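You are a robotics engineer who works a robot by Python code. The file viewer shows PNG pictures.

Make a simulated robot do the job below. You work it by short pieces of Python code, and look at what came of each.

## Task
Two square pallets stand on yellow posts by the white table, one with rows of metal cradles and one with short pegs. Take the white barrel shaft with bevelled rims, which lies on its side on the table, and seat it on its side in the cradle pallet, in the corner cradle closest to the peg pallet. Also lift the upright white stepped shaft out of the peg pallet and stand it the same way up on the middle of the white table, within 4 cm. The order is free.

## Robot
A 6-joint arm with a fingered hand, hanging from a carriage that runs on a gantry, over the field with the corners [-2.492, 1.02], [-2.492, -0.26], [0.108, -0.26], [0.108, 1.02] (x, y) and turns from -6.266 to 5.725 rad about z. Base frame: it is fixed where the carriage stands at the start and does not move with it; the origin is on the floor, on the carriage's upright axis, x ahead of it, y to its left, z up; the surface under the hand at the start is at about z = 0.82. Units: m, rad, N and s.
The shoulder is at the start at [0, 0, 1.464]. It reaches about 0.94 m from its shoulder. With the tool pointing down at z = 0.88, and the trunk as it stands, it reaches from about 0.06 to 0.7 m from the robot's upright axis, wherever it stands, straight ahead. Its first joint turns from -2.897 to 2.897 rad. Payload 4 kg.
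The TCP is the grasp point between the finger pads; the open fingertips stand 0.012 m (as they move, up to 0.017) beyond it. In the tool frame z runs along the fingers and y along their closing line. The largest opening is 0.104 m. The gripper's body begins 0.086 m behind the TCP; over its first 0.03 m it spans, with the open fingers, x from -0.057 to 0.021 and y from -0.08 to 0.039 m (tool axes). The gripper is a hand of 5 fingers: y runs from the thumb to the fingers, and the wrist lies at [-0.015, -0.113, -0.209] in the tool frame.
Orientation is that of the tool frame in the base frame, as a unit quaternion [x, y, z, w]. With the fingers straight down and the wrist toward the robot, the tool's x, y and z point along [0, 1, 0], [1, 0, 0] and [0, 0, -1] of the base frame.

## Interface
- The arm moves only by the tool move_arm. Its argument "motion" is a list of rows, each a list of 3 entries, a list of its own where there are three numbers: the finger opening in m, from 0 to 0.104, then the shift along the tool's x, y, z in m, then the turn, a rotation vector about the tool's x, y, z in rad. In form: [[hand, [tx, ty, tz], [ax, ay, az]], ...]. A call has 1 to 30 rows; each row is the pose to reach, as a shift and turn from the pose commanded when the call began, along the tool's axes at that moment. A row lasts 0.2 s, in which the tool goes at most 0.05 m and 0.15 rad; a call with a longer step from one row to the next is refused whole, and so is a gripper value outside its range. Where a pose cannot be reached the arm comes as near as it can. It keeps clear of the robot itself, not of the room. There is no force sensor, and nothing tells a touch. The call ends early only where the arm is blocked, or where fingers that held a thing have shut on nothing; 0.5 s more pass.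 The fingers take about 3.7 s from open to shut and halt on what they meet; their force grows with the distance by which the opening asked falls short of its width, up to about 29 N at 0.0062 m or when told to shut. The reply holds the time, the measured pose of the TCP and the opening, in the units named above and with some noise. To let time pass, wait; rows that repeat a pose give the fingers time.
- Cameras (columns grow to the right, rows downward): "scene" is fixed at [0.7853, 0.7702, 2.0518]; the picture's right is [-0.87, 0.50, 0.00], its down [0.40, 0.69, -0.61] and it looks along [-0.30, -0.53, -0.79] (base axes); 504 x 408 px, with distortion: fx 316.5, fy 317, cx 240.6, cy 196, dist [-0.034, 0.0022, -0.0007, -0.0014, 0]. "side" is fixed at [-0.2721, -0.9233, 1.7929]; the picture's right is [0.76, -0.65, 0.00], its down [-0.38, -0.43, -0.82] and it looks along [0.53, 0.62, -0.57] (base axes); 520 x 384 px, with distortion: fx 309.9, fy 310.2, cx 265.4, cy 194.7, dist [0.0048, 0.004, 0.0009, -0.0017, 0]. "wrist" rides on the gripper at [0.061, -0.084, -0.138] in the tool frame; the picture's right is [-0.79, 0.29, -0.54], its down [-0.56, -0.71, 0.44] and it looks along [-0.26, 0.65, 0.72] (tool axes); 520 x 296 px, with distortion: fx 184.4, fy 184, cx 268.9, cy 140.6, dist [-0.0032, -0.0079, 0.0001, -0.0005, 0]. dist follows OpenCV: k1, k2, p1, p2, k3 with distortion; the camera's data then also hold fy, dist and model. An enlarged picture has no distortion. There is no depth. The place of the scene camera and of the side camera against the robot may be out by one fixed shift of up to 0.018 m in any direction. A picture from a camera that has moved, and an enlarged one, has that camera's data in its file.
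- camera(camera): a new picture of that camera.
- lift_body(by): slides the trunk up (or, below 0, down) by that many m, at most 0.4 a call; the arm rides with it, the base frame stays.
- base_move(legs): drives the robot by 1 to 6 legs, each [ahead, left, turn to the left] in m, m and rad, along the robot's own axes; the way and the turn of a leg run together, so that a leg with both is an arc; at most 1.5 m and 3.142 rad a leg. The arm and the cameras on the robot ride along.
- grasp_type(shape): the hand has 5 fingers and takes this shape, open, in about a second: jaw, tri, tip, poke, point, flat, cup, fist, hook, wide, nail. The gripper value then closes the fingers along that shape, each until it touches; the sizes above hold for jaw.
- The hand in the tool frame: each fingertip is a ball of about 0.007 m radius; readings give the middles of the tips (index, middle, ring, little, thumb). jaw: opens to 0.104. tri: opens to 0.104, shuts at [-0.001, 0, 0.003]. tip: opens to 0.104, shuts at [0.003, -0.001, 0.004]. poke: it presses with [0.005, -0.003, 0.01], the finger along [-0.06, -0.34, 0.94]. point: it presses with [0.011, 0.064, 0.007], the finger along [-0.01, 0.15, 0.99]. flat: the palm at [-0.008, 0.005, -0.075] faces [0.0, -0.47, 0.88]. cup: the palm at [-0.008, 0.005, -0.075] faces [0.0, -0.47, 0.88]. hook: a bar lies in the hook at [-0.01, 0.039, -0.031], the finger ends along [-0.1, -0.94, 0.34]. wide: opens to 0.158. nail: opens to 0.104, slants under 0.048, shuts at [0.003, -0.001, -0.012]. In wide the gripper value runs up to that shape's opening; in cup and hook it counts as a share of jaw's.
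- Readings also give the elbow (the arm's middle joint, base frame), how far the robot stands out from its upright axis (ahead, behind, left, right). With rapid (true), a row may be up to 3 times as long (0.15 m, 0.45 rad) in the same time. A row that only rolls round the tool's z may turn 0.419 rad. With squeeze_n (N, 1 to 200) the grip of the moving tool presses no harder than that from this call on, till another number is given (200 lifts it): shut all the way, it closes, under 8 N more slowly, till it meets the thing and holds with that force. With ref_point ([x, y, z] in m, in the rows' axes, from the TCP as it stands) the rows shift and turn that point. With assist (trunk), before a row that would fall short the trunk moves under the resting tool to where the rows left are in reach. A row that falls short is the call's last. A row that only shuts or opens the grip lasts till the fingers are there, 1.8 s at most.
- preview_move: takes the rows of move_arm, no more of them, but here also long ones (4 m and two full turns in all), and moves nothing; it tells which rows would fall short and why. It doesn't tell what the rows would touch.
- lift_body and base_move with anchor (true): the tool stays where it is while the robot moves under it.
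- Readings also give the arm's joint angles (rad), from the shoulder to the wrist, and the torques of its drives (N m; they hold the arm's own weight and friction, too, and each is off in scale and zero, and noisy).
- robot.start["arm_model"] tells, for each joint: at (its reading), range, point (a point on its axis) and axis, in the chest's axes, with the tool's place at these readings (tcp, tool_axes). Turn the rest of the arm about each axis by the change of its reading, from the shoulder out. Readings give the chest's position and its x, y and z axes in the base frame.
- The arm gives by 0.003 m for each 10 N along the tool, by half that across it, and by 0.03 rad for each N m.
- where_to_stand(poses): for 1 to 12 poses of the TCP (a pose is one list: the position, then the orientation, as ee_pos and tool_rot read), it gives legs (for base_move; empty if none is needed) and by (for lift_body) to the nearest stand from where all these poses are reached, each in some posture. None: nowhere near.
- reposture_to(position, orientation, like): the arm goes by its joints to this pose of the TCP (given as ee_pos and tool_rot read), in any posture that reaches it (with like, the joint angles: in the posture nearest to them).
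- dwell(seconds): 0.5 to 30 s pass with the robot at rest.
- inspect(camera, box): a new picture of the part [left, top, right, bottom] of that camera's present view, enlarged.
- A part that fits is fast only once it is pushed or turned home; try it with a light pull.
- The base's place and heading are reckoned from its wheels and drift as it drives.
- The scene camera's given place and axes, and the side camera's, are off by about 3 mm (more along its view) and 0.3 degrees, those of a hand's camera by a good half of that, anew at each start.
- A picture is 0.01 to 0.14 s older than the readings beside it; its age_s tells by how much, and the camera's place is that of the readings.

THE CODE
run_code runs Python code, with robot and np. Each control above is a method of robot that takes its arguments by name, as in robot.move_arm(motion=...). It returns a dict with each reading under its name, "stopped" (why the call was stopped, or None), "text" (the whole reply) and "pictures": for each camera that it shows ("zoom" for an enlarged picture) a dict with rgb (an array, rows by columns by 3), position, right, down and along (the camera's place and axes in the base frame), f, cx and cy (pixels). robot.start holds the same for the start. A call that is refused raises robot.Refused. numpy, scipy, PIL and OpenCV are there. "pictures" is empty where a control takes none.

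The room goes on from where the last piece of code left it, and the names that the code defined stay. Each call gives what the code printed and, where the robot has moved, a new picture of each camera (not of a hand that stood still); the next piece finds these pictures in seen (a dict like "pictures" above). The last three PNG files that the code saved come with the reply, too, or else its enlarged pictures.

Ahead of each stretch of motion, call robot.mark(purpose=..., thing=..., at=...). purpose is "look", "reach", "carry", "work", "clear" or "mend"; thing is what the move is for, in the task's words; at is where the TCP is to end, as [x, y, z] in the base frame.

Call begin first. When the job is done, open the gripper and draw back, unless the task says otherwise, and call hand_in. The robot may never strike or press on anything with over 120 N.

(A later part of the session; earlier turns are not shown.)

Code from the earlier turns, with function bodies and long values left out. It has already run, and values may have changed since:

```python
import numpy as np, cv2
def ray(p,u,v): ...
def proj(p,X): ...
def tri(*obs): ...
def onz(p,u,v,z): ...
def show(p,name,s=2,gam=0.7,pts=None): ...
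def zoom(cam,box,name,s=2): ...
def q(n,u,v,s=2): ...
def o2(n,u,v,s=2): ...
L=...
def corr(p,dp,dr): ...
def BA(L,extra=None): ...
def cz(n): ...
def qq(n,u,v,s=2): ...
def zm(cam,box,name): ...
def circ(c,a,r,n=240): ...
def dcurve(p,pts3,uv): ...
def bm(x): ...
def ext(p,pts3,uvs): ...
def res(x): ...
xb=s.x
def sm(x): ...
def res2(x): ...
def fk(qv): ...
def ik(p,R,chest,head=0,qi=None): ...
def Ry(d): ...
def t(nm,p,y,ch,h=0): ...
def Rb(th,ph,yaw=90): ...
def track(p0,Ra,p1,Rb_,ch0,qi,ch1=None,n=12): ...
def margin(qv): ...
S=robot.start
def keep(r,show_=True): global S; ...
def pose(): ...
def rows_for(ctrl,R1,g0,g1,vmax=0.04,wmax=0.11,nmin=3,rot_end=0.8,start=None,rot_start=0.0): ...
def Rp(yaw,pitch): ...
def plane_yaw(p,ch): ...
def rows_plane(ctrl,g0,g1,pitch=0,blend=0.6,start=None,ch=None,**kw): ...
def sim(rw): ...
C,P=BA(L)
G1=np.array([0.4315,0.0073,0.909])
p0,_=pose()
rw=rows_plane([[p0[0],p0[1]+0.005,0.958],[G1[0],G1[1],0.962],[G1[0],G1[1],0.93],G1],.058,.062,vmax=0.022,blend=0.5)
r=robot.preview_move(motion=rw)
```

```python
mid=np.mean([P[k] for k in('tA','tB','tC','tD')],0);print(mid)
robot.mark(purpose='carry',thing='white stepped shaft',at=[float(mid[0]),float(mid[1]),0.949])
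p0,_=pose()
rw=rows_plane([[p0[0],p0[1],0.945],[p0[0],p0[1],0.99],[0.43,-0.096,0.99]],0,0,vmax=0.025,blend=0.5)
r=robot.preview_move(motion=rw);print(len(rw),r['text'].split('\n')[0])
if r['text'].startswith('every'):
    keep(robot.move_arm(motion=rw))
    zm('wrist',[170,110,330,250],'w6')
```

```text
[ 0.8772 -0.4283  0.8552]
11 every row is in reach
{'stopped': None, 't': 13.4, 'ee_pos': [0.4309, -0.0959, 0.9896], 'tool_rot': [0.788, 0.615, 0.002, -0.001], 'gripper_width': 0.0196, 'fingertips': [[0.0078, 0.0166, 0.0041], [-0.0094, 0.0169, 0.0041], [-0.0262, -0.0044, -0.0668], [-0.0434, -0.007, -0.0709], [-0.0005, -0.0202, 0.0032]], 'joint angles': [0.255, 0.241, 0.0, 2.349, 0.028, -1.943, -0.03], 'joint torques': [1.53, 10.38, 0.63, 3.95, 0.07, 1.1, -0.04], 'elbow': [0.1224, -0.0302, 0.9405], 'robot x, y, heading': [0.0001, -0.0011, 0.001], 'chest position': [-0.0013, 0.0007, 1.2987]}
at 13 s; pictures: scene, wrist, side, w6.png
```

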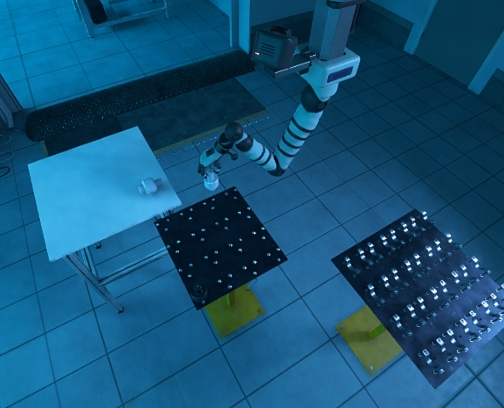

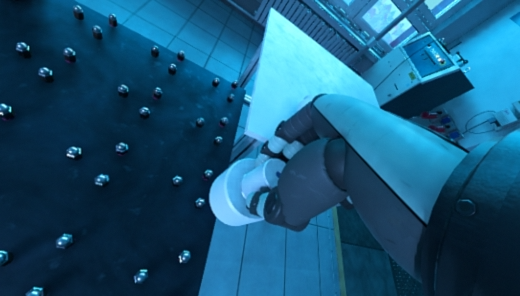

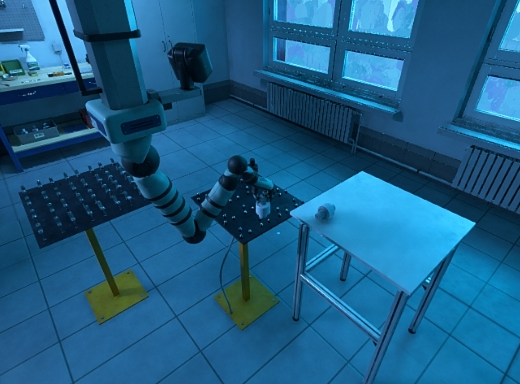

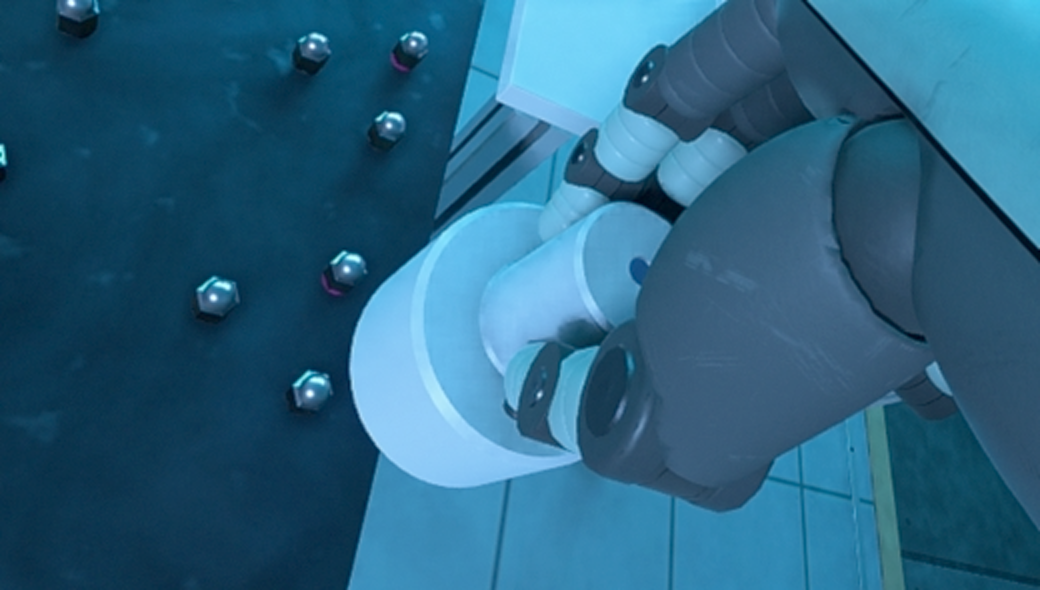

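```python
robot.mark(purpose='carry',thing='white stepped shaft',at=[float(mid[0]),float(mid[1]),0.949])
keep(robot.base_move(legs=[[0.103,-0.253,0]]))
rw=rows_plane([[0.72,-0.39,1.005],[mid[0],mid[1],1.0],[mid[0],mid[1],0.963]],0,0,vmax=0.035,blend=0.2)
r=robot.preview_move(motion=rw);print(len(rw),r['text'].split('\n')[0]);sim(rw)
zm('wrist',[170,110,330,250],'w6');
```

```text
{'stopped': None, 't': 15.5, 'ee_pos': [0.5322, -0.3523, 0.9888], 'tool_rot': [0.789, 0.615, 0.002, -0.001], 'gripper_width': 0.0197, 'fingertips': [[0.0078, 0.0166, 0.0041], [-0.0094, 0.0169, 0.0041], [-0.0262, -0.0044, -0.0668], [-0.0434, -0.007, -0.0709], [-0.0005, -0.0202, 0.0032]], 'joint angles': [0.255, 0.241, 0.0, 2.347, 0.028, -1.943, -0.031], 'joint torques': [0.46, 9.96, 1.23, 4.39, -0.14, 1.01, -0.05], 'elbow': [0.2214, -0.2884, 0.9423], 'robot x, y, heading': [0.098, -0.2536, -0.004], 'chest position': [0.1003, -0.2536, 1.2978]}
17 every row is in reach
[ 0.5353 -0.3529  0.9891] [ 0.2538  0.2498  0.      2.335   0.0237 -1.9383 -0.0277] 0.0 [ 0.2253 -0.2866  0.9428]
[ 0.5445 -0.3548  0.9898] [ 0.2525  0.2698  0.      2.3061  0.0114 -1.9297 -0.0134] 0.0 [ 0.2322 -0.2882  0.9455]
[ 0.5594 -0.3578  0.9911] [ 0.2507  0.302   0.      2.2581  0.0019 -1.9142 -0.0025] 0.0 [ 0.2432 -0.2908  0.9501]
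[ 0.5796 -0.3619  0.9927] [ 0.2484  0.3449  0.      2.1916  0.0009 -1.8906 -0.0013] 0.0 [ 0.2576 -0.2942  0.9567]
[ 0.6044 -0.3669  0.9946] [ 0.2459  0.397   0.      2.1075  0.0009 -1.8586 -0.0013] 0.0 [ 0.2747 -0.2981  0.9656]
[ 0.6329 -0.3728  0.9967] [ 0.2434  0.4568  0.      2.0067  0.001  -1.8177 -0.0014] 0.0 [ 0.2937 -0.3025  0.977 ]
[ 0.6642 -0.3793  0.9987] [ 0.241   0.5231  0.      1.8905  0.0011 -1.7677 -0.0015] 0.0 [ 0.314  -0.3071  0.9909]
[ 0.6971 -0.3863  1.0005] [ 0.239   0.5946  0.      1.7602  0.0013 -1.709  -0.0016] 0.0 [ 0.3349 -0.3118  1.0074]
[ 0.7306 -0.3936  1.002 ] [ 0.2373  0.6703  0.      1.6172  0.0019 -1.6416 -0.0021] 0.0 [ 0.3556 -0.3165  1.0265]
[ 0.7635 -0.4009  1.0028] [ 0.236   0.7492  0.      1.4628  0.0036 -1.5662 -0.0036] 0.0 [ 0.3757 -0.3211  1.0481]
[ 0.7947 -0.4082  1.0026] [ 0.24    0.8307  0.      1.2981 -0.0303 -1.4829  0.0266] 0.0 [ 0.3942 -0.3268  1.072 ]
[ 0.8229 -0.4151  1.0007] [ 0.2363  0.9128  0.      1.1243 -0.0026 -1.3913  0.0019] 0.0 [ 0.4115 -0.3299  1.0976]
[ 0.8471 -0.421   0.9956] [ 0.2361  0.9933  0.      0.9428 -0.0013 -1.2902  0.0007] 0.0 [ 0.4261 -0.3334  1.124 ]
[ 0.8651 -0.4254  0.9867] [ 0.236   1.0664  0.      0.7639 -0.0008 -1.1844  0.0004] 0.0 [ 0.4376 -0.3362  1.149 ]
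[ 0.8746 -0.4277  0.9752] [ 0.236   1.1158  0.      0.6256 -0.0007 -1.0955  0.0002] 0.0 [ 0.4443 -0.3378  1.1663]
[ 0.877  -0.4283  0.9662] [ 0.236   1.1311  0.      0.566  -0.0006 -1.0512  0.0001] 0.0 [ 0.4462 -0.3383  1.1718]
[ 0.8772 -0.4283  0.963 ] [ 0.236   1.1321  0.      0.554  -0.0006 -1.0403  0.0001] 0.0 [ 0.4464 -0.3383  1.1721]
at 15 s; pictures: scene, wrist, side, w6.png
```

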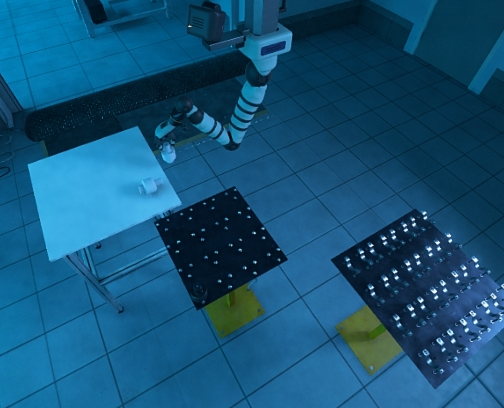

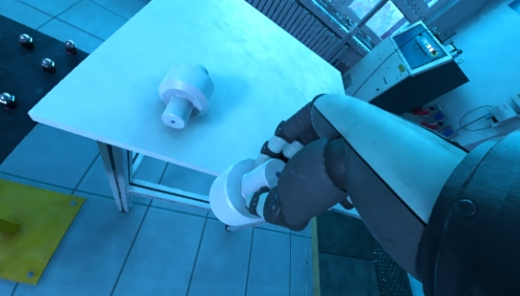

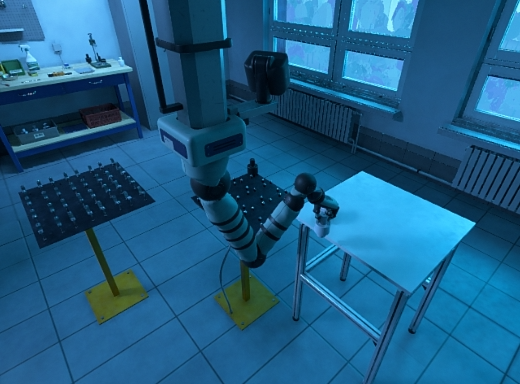

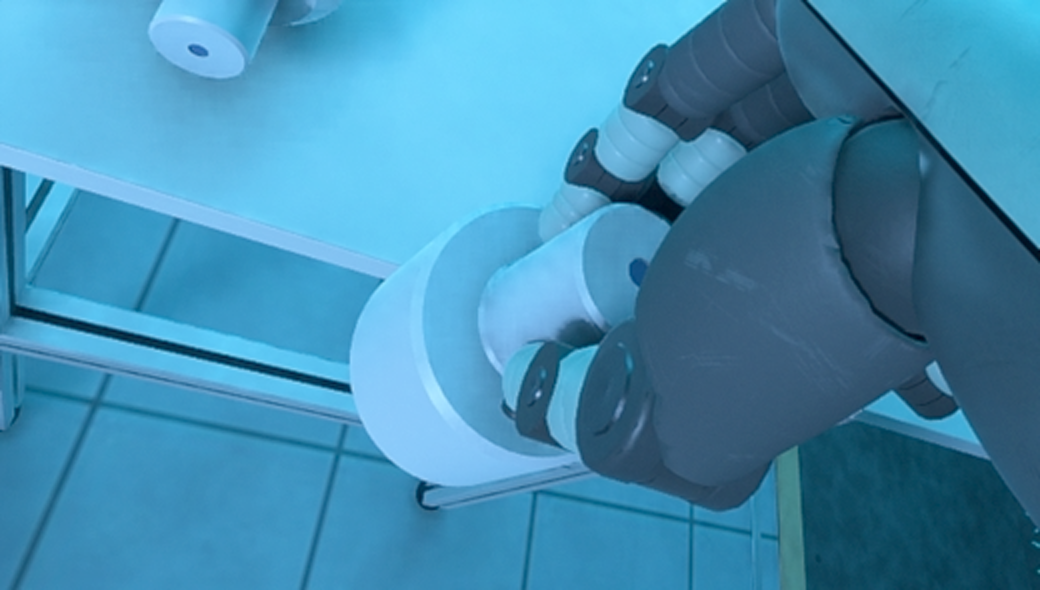

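```python
xb2=xb+np.r_[0.0012,0.0004,-0.0001,np.zeros(9)]
print('hole',onz(*qq('w6',198,50),xb2[2]),xb2[:3]-[0.0615,0,0])
robot.mark(purpose='carry',thing='white stepped shaft',at=[float(mid[0]),float(mid[1]),0.949])
rw=rows_plane([[0.72,-0.39,1.005],[mid[0],mid[1],1.0],[mid[0],mid[1],0.958]],0,0,vmax=0.03,blend=0.2)
r=robot.preview_move(motion=rw);print(len(rw),r['text'].split('\n')[0])
if r['text'].startswith('every'):
    keep(robot.move_arm(motion=rw))
    def zat(cam,X,w,name):
        p=corr(robot.camera(camera=cam)['pictures'][cam],*C[cam]);u,v=proj(p,X)[0];H,W=p['rgb'].shape[:2];h=w*H/W
        u=np.clip(u,w/2,W-w/2);v=np.clip(v,h/2,H-h/2)
        return zm(cam,[int(u-w/2),int(v-h/2),int(u+w/2),int(v+h/2)],name)
    zm('wrist',[170,110,330,250],'w6')
    zat('side',mid+[0,0,0.05],50,'x1');zat('scene',mid+[0,0,0.05],50,'x2')
```

```text
hole [ 0.6162 -0.2548  0.8904] [ 0.6165 -0.258   0.8904]
20 every row is in reach
{'stopped': None, 't': 19.9, 'ee_pos': [0.8769, -0.4305, 0.9581], 'tool_rot': [0.786, 0.618, 0.0, -0.001], 'gripper_width': 0.0198, 'fingertips': [[0.0078, 0.0166, 0.0041], [-0.0094, 0.0169, 0.0041], [-0.0262, -0.0044, -0.0668], [-0.0434, -0.007, -0.0709], [-0.0005, -0.0202, 0.0032]], 'joint angles': [0.239, 1.122, 0.0, 0.56, -0.007, -1.035, 0.003], 'joint torques': [0.21, 21.59, 0.92, 6.6, -0.03, 0.86, -0.07], 'elbow': [0.4465, -0.3404, 1.1693], 'robot x, y, heading': [0.0983, -0.2541, -0.004], 'chest position': [0.1005, -0.254, 1.2978]}
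at 20 s; pictures: scene, wrist, side, w6.png, x1.png, x2.png
```

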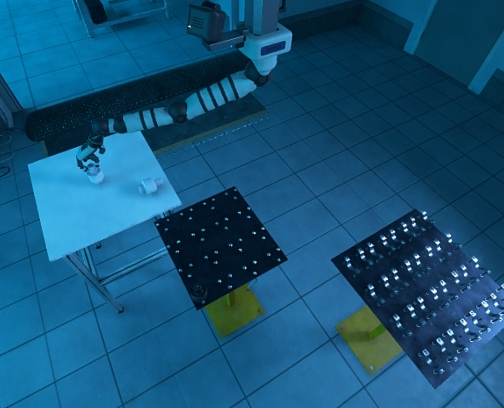

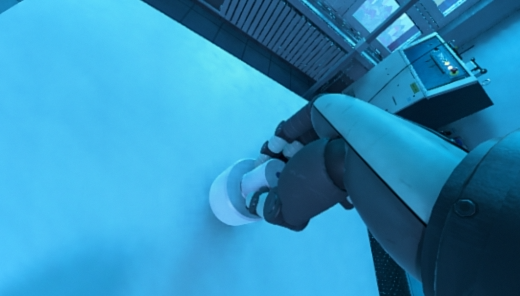

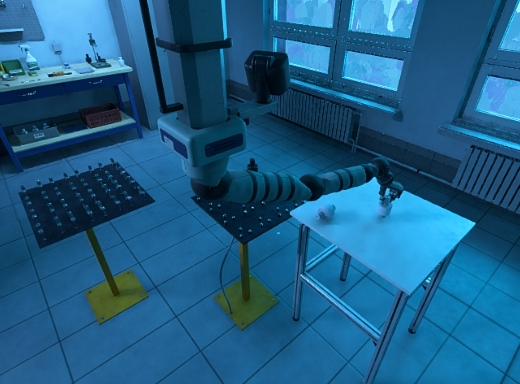

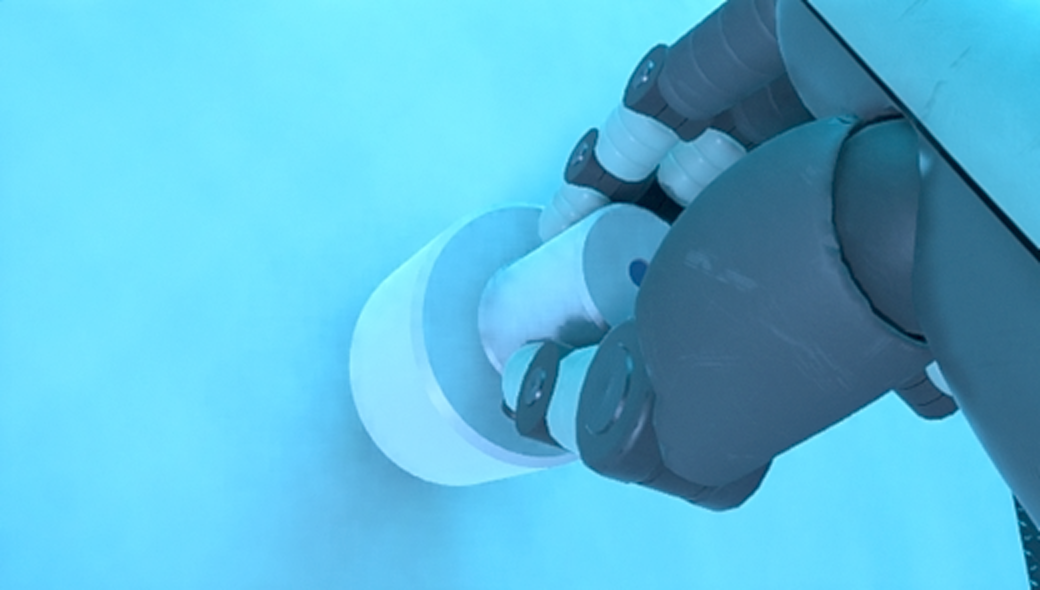

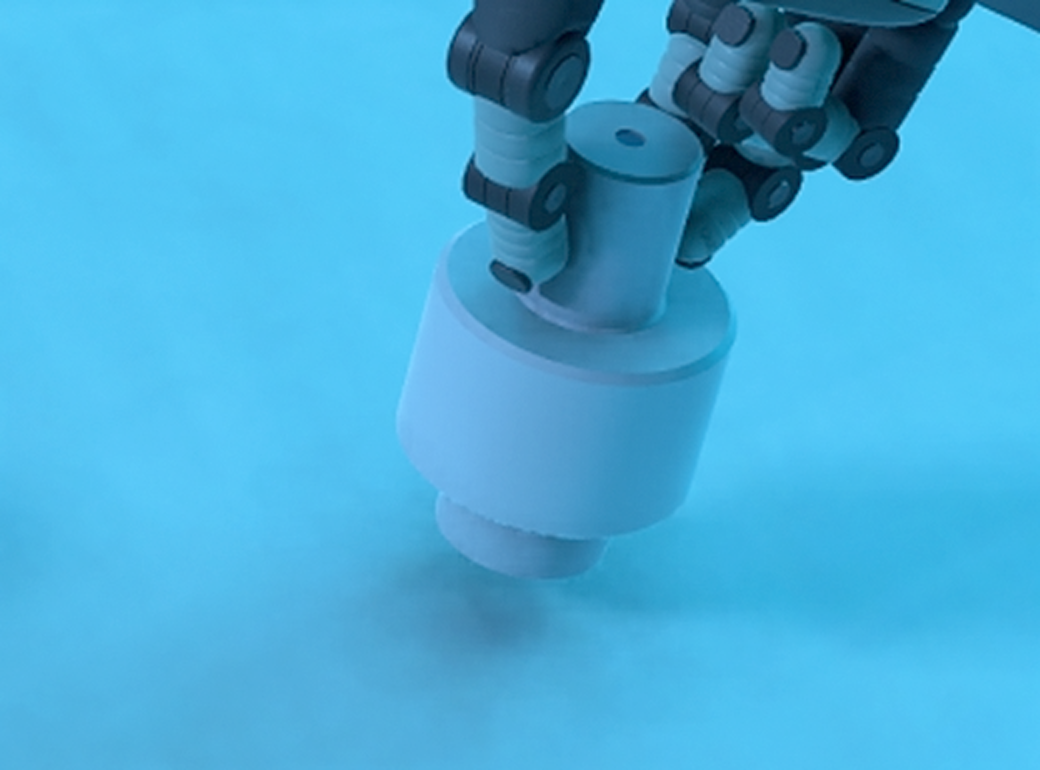

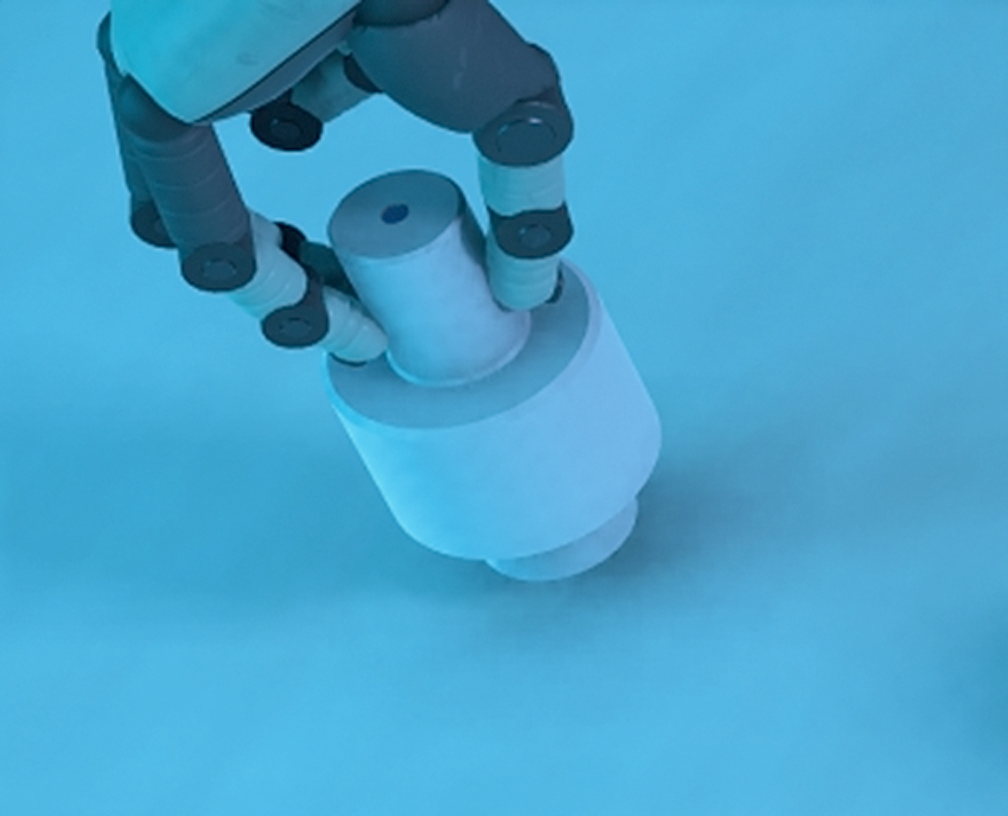

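```python
T,e=tri(qq('x1',629,137),qq('x2',395,213));print(T,e,'gap',T[2]-0.110-mid[2])
def smodel(T): return np.vstack([circ(T+[0,0,dz],[0,0,1],r,60) for dz,r in[(-0.0015,.0154),(-0.0425,.0317),(-0.0852,.0317),(-0.1092,.0175)]])
show(cz('x1'),'x1',pts=smodel(T));show(cz('x2'),'x2',pts=smodel(T))
```

```text
[ 0.8783 -0.4318  0.9764] [0.00010867197883098648, 0.0001086719788309057] gap 0.011161457555096899
at 20 s; pictures: x1.png, x2.png
```

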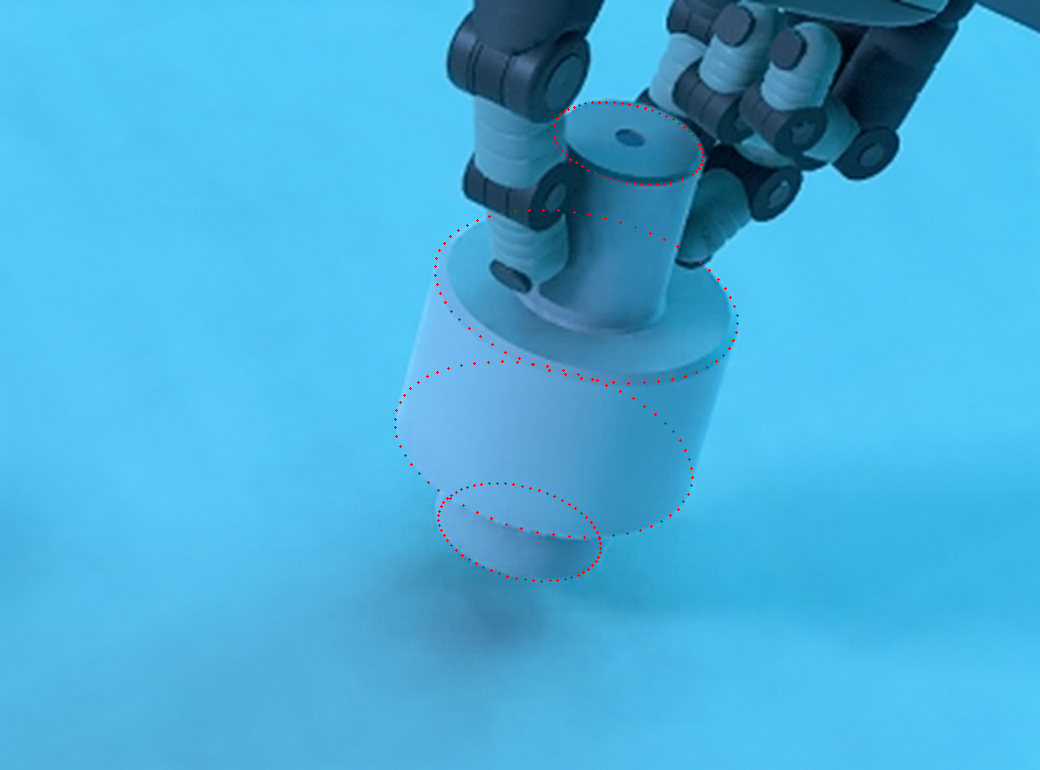

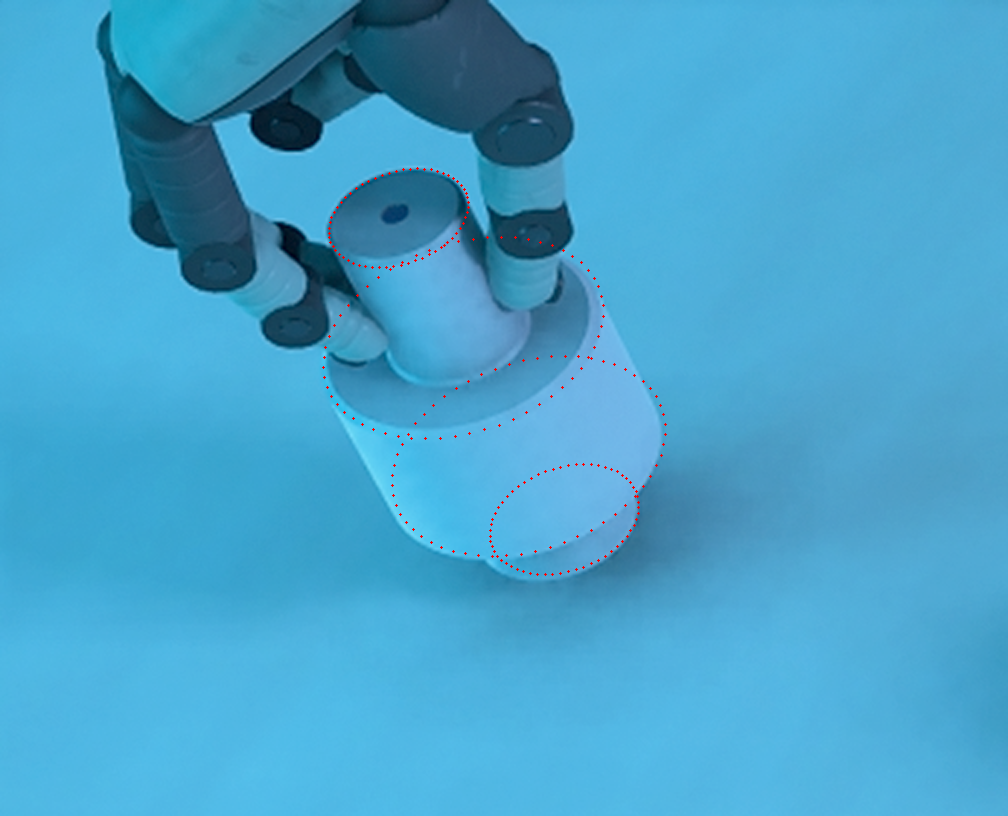

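```python
robot.mark(purpose='carry',thing='white stepped shaft',at=[0.877,-0.4305,0.946])
keep(robot.move_arm(motion=[[0,[0,0,d],[0,0,0]] for d in(0.004,0.008,0.0108,0.0122)]))
zat('side',mid+[0,0,0.05],50,'x1');zat('scene',mid+[0,0,0.05],50,'x2')
T2=np.array([T[0],T[1],mid[2]+0.110])
show(cz('x1'),'x1',pts=np.vstack([smodel(T2),T2]));show(cz('x2'),'x2',pts=np.vstack([smodel(T2),T2]))
```

```text
{'stopped': None, 't': 21.0, 'ee_pos': [0.8784, -0.4296, 0.9483], 'tool_rot': [0.786, 0.618, 0.0, -0.001], 'gripper_width': 0.0198, 'fingertips': [[0.0078, 0.0166, 0.0041], [-0.0094, 0.0169, 0.0041], [-0.0262, -0.0044, -0.0668], [-0.0434, -0.007, -0.0709], [-0.0005, -0.0202, 0.0032]], 'joint angles': [0.237, 1.129, 0.0, 0.51, -0.005, -0.991, 0.002], 'joint torques': [0.52, 20.48, 0.9, 5.78, -0.17, 0.67, -0.06], 'elbow': [0.4463, -0.3402, 1.1716], 'robot x, y, heading': [0.0983, -0.2541, -0.004], 'chest position': [0.1006, -0.254, 1.2979]}
at 21 s; pictures: scene, wrist, side, x1.png, x2.png
```

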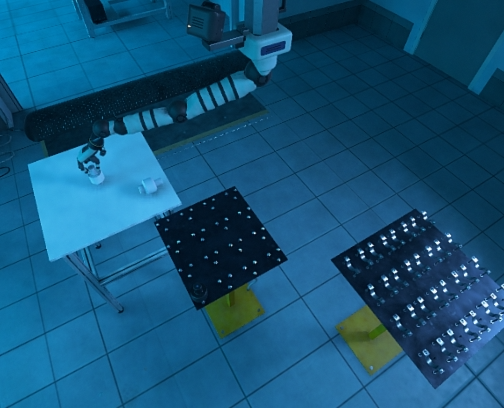

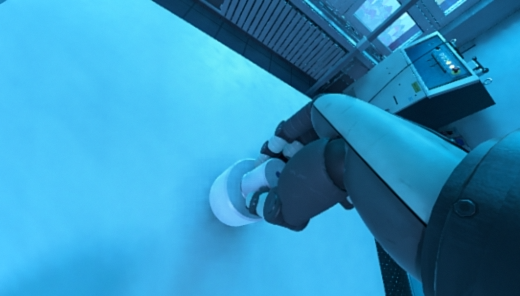

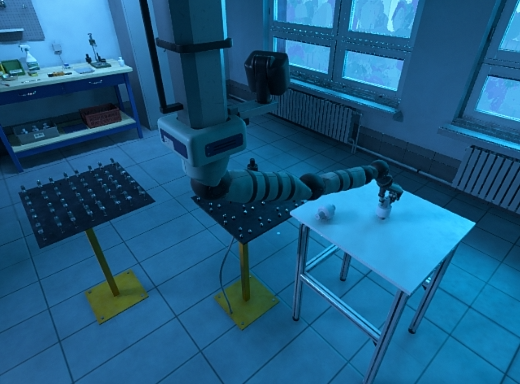

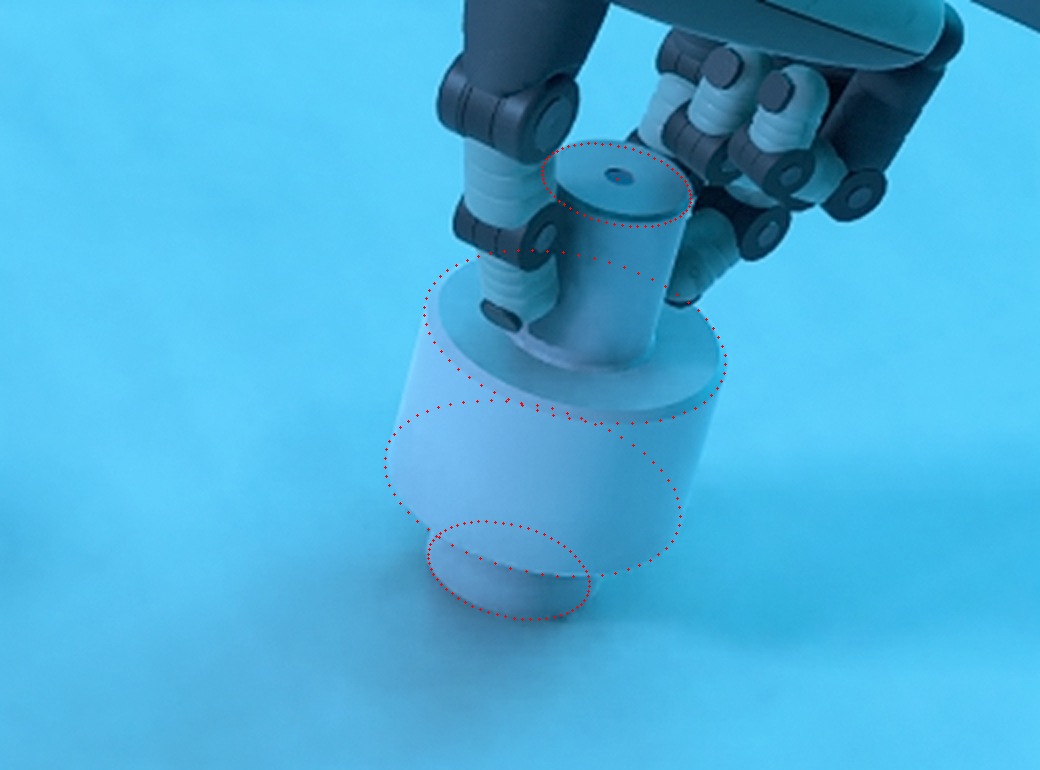

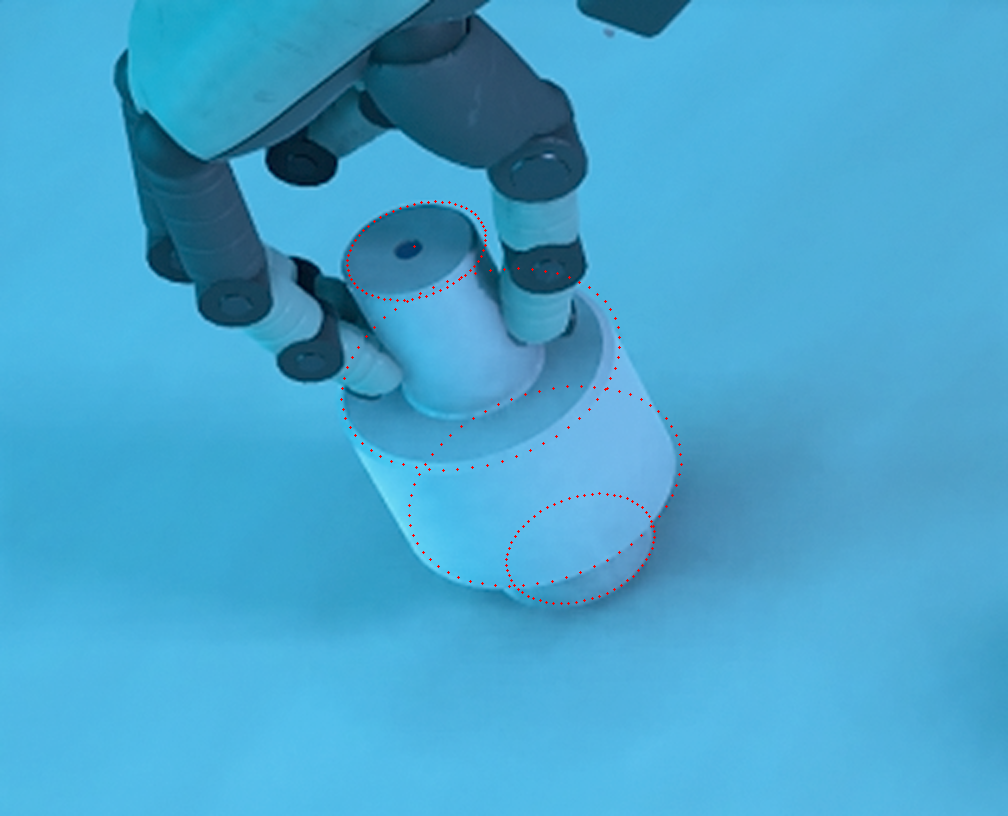

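```python
p0,Ra=pose()
off=np.array([0.002,-0.001,0.002])
def intool(ob,xt):
    o,d=ray(*ob);o=Ra.inv().apply(o-p0-off);d=Ra.inv().apply(d);return o+d*(xt-o[0])/d[0]
print('ring DIP scene',intool(qq('x2',302,162),-0.02),'ring DIP side',intool(qq('x1',722,165),-0.035),'little DIP',intool(qq('x1',790,175),-0.052),'little PIP',intool(qq('x1',862,195),-0.055),'mid DIP',intool(qq('x1',768,235),-0.018))
robot.mark(purpose='clear',thing='white stepped shaft',at=[0.875,-0.429,1.015])
rw=[[0.062,[0,0,0],[0,0,0]]]+[[g,[0,0,-d],[0,0,0]] for g,d in zip((.066,.07,.074,.078,.082),(0.007,0.022,0.042,0.06,0.069))]
keep(robot.move_arm(motion=rw))
zat('side',mid+[0,0,0.07],60,'x1');zat('scene',mid+[0,0,0.07],60,'x2')
show(cz('x1'),'x1',pts=np.vstack([smodel(T2),T2]));show(cz('x2'),'x2',pts=np.vstack([smodel(T2),T2]))
```

```text
ring DIP scene [-0.02    0.0173 -0.0302] ring DIP side [-0.035  -0.0145 -0.0441] little DIP [-0.052  -0.0156 -0.0527] little PIP [-0.055   0.0051 -0.0428] mid DIP [-0.018   0.0308  0.0003]
{'stopped': None, 't': 24.0, 'ee_pos': [0.8779, -0.4296, 1.0139], 'tool_rot': [0.786, 0.618, 0.0, -0.001], 'gripper_width': 0.0803, 'fingertips': [[0.0102, 0.0482, 0.0041], [-0.0099, 0.048, 0.0043], [-0.0256, -0.0072, -0.0555], [-0.0422, -0.0097, -0.0618], [0.0003, -0.0495, 0.0034]], 'joint angles': [0.239, 1.145, 0.0, 0.682, -0.009, -1.18, 0.005], 'joint torques': [0.74, 20.58, 1.08, 5.1, -0.25, 0.65, 0.0], 'elbow': [0.4495, -0.344, 1.1761], 'robot x, y, heading': [0.0983, -0.2541, -0.004], 'chest position': [0.1007, -0.254, 1.2978]}
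at 24 s; pictures: scene, wrist, side, x1.png, x2.png
```

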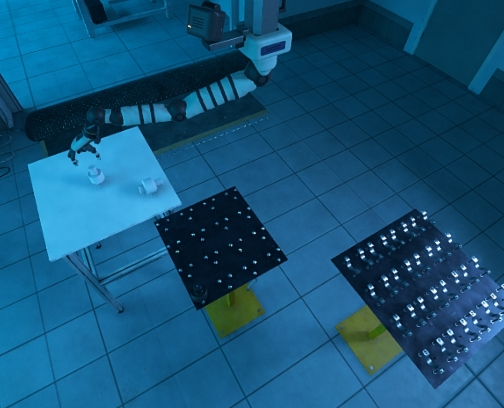

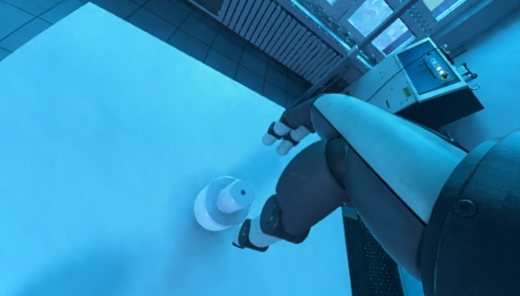

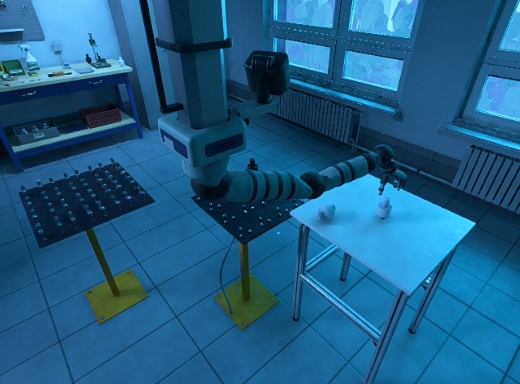

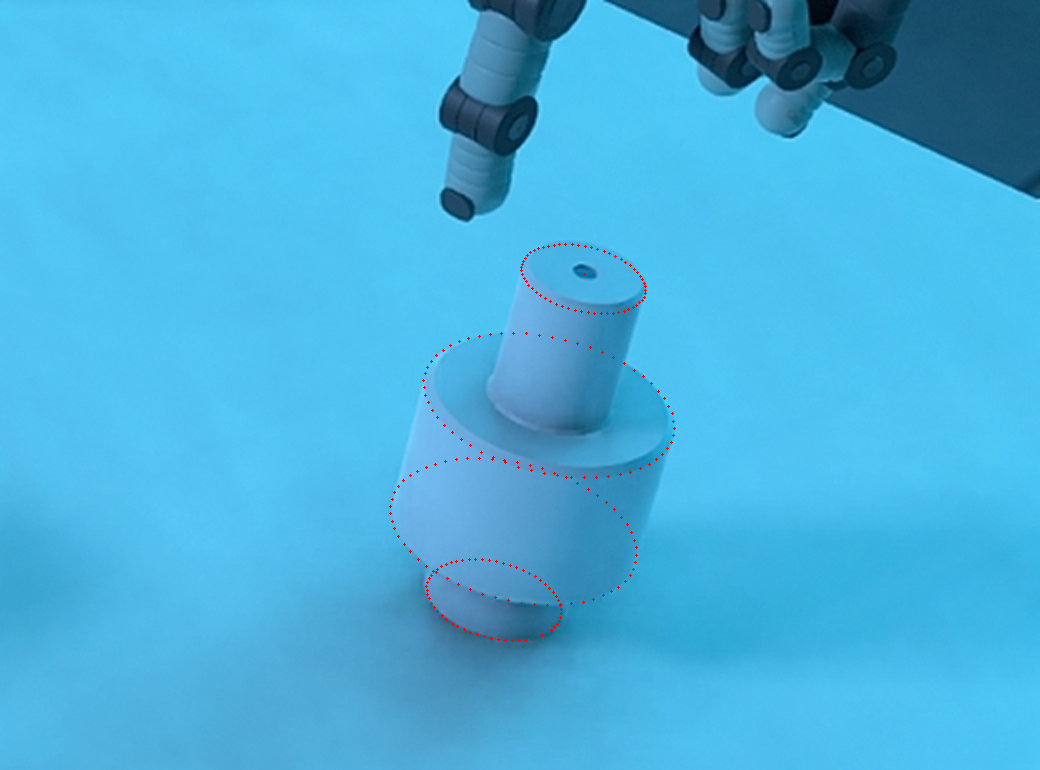

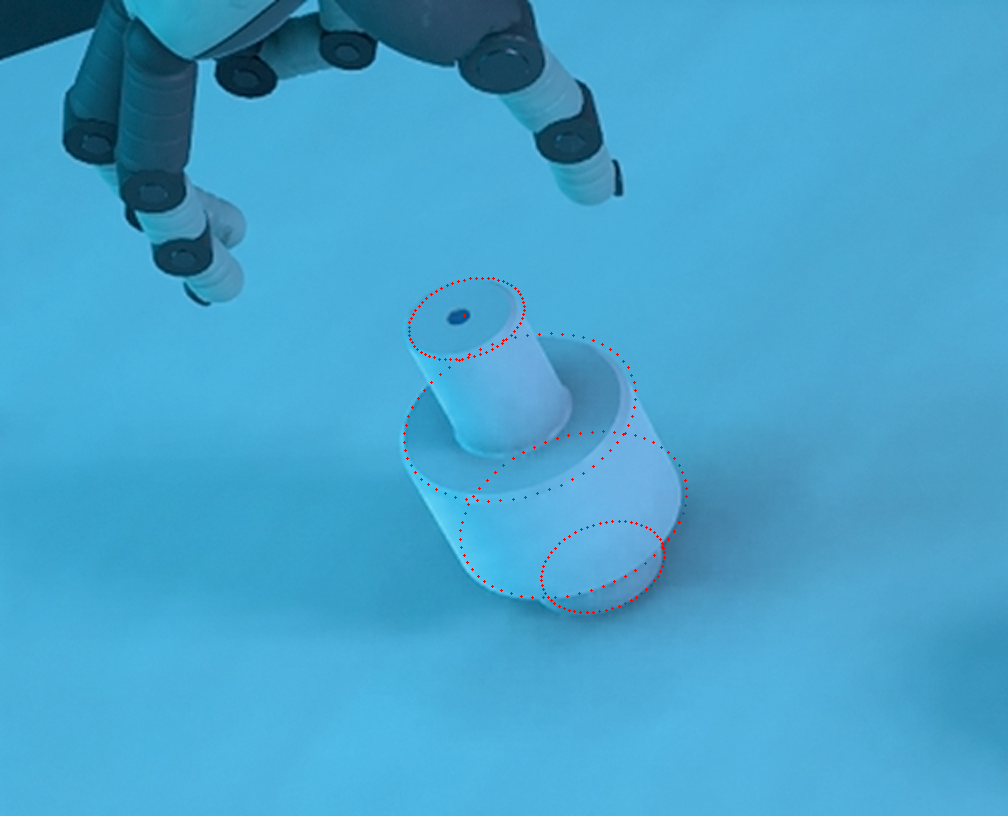

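```python
p0,Ra=pose()
print('stepped top',tri(qq('x1',585,271),qq('x2',458,317)))
print('ring PIP',intool(qq('x2',246,75),-0.02),'ring DIP',intool(qq('x2',348,50),-0.019),'idx tip',intool(qq('x2',222,280),0.0102),'idx DIP',intool(qq('x2',181,257),0.018),'idx PIP',intool(qq('x2',153,191),0.019),'thumb tip',intool(qq('x2',590,180),0.0))
for cy in(0.05,0.10,0.15,0.18):
  for th,ph in((0,0),(0,-6),(5,0),(-4,-6)):
    ch=np.array([0.103,cy,1.298]);qi=np.array([0.4,0.9,0,0.7,0.8,-0.9,0.1])
    a=ik([0.675,-0.258,0.89],Rb(th,ph,-90),ch,0,qi);b=ik([0.675,-0.258,0.96],Rb(th,ph,-90),ch,0,a[0])
    print(cy,th,ph,a[0],round(a[1],4),'up',b[0],round(b[1],4),a[2][3])
```

```text
stepped top (array([ 0.8797, -0.4313,  0.9653]), [0.0002986919697056169, 0.00029869196970554754])
ring PIP [-0.02    0.0246 -0.0322] ring DIP [-0.019  -0.0024 -0.0349] idx tip [0.0102 0.0467 0.0099] idx DIP [ 0.018   0.0499 -0.008 ] idx PIP [ 0.019   0.0468 -0.0332] thumb tip [ 0.     -0.0492  0.0094]
0.05 0 0 [ 0.205   0.9729  0.      0.6693  1.4661 -0.937  -0.1244] 0.0027 up [ 0.2068  1.2422  0.      0.3019  1.4661 -0.9358 -0.0807] 0.0236 [ 0.4279 -0.0176  1.1174]
0.05 0 -6 [ 0.1695  0.9427  0.      0.6849  1.4661 -0.8282 -0.0883] 0.0038 up [ 0.1688  1.2337  0.      0.267   1.4661 -0.8216 -0.015 ] 0.0261 [ 0.4246 -0.0051  1.1075]
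0.05 5 0 [ 0.2132  0.8825  0.      0.8593  1.4661 -0.9574 -0.1373] 0.0049 up [ 0.2182  1.1817  0.      0.4362  1.4661 -0.9577 -0.09  ] 0.0339 [ 0.4101 -0.0165  1.0882]
0.05 -4 -6 [ 0.1637  1.0127  0.      0.5322  1.4611 -0.8149 -0.0639] 0.0 up [ 0.1637  1.2642  0.      0.1959  1.4661 -0.8116 -0.019 ] 0.0169 [ 0.4372 -0.0052  1.1308]
0.1 0 0 [ 0.2887  1.0048  0.      0.5984  1.3238 -0.9335 -0.0521] 0.0 up [ 0.288   1.1439  0.      0.5405  1.4661 -0.9525 -0.2192] 0.0079 [0.4265 0.0039 1.1281]
0.1 0 -6 [ 0.2538  0.9682  0.      0.6321  1.3479 -0.8272 -0.0422] 0.0 up [ 0.2548  1.1059  0.      0.5753  1.4661 -0.8441 -0.1918] 0.011 [0.4234 0.0169 1.1159]
0.1 5 0 [ 0.297   0.9125  0.      0.7972  1.3403 -0.964  -0.0799] 0.0 up [ 0.301   1.0554  0.      0.7308  1.4661 -0.9831 -0.239 ] 0.0138 [0.4093 0.0062 1.0977]
0.1 -4 -6 [ 0.2489  1.0671  0.      0.4082  1.3057 -0.7969  0.0334] 0.0 up [ 0.2461  1.1638  0.      0.4455  1.4661 -0.8243 -0.1746] 0.0046 [0.4396 0.0144 1.1494]
0.15 0 0 [ 0.3742  1.0795  0.      0.43    1.1237 -0.9005  0.092 ] 0.0 up [ 0.3653  1.154   0.      0.5169  1.3363 -0.9546 -0.162 ] 0.0 [0.428  0.0223 1.1538]
0.15 0 -6 [ 0.3394  1.037   0.      0.4778  1.1763 -0.8002  0.0759] 0.0 up [ 0.3321  1.0984  0.      0.5992  1.3744 -0.8535 -0.1827] 0.0 [0.4262 0.0359 1.1391]
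0.15 5 0 [ 0.3833  0.9659  0.      0.6749  1.1575 -0.9508  0.0385] 0.0 up [ 0.3749  1.0599  0.      0.7301  1.376  -0.9946 -0.2154] 0.0 [0.4096 0.0264 1.1151]
0.15 -4 -6 [ 0.3392  1.2217  0.      0.0574  1.0474 -0.7041  0.2765] 0.0011 up [ 0.326   1.1986  0.      0.3644  1.3182 -0.8155 -0.0905] 0.0 [0.4482 0.0282 1.2047]
0.18 0 0 [ 0.4286  1.1784  0.      0.21    0.9506 -0.833   0.2479] 0.0 up [ 0.4146  1.2063  0.      0.3921  1.1902 -0.9357 -0.0426] 0.0 [0.432  0.0297 1.1889]
0.18 0 -6 [ 0.3919  1.1156  0.      0.3032  1.042  -0.7525  0.193 ] 0.0 up [ 0.3811  1.144   0.      0.4898  1.2545 -0.8418 -0.0878] 0.0 [0.4303 0.0447 1.1665]
0.18 5 0 [ 0.435   1.0142  0.      0.5682  1.0336 -0.9259  0.128 ] 0.0 up [ 0.4239  1.0947  0.      0.6431  1.2469 -0.9903 -0.1186] 0.0 [0.4104 0.0371 1.1313]
0.18 -4 -6 [ 0.3905  1.2169  0.      0.0756  0.9839 -0.6899  0.2741] 0.0072 up [ 0.3783  1.3101  0.      0.1039  1.1263 -0.7604  0.106 ] 0.0 [0.4411 0.0408 1.203 ]
at 24 s; pictures: none, as the robot has not moved
```

```python
robot.mark(purpose='reach',thing='white barrel shaft',at=[0.675,-0.259,0.890])
def leg(dxy,w):
    h=S['robot x, y, heading'][2];a=-(h+w/2);k=1 if abs(w)<1e-6 else (w/2)/np.sin(w/2)
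    return [float(k*(np.cos(a)*dxy[0]-np.sin(a)*dxy[1])),float(k*(np.sin(a)*dxy[0]+np.cos(a)*dxy[1])),float(w)]
lg=leg([0.001,0.408],-0.39);print(lg)
keep(robot.base_move(legs=[lg]))
zat('wrist',xb2[:3],150,'w7');zat('scene',xb2[:3],40,'a3');zat('side',xb2[:3],40,'d3')
def bpts(x,k=4): return np.vstack([v[::k] for v in bm(x)[0].values()])
for n in('w7','a3','d3'):show(cz(n),n,pts=bpts(xb2))
```

```text
[-0.0801841161397139, 0.4026929287745381, -0.39]
{'stopped': None, 't': 26.7, 'ee_pos': [0.7531, -0.2963, 1.0145], 'tool_rot': [0.89, 0.455, 0.0, 0.001], 'gripper_width': 0.0804, 'fingertips': [[0.0102, 0.0482, 0.0041], [-0.0099, 0.048, 0.0043], [-0.0256, -0.0072, -0.0555], [-0.0422, -0.0097, -0.0618], [0.0003, -0.0495, 0.0034]], 'joint angles': [0.239, 1.15, 0.0, 0.674, -0.01, -1.176, 0.005], 'joint torques': [0.4, 20.94, 0.77, 5.86, -0.06, 0.72, -0.05], 'elbow': [0.3936, -0.0513, 1.1769], 'robot x, y, heading': [0.1044, 0.1587, -0.393], 'chest position': [0.102, 0.1601, 1.2991]}
at 27 s; pictures: scene, wrist, side, w7.png, a3.png, d3.png
```

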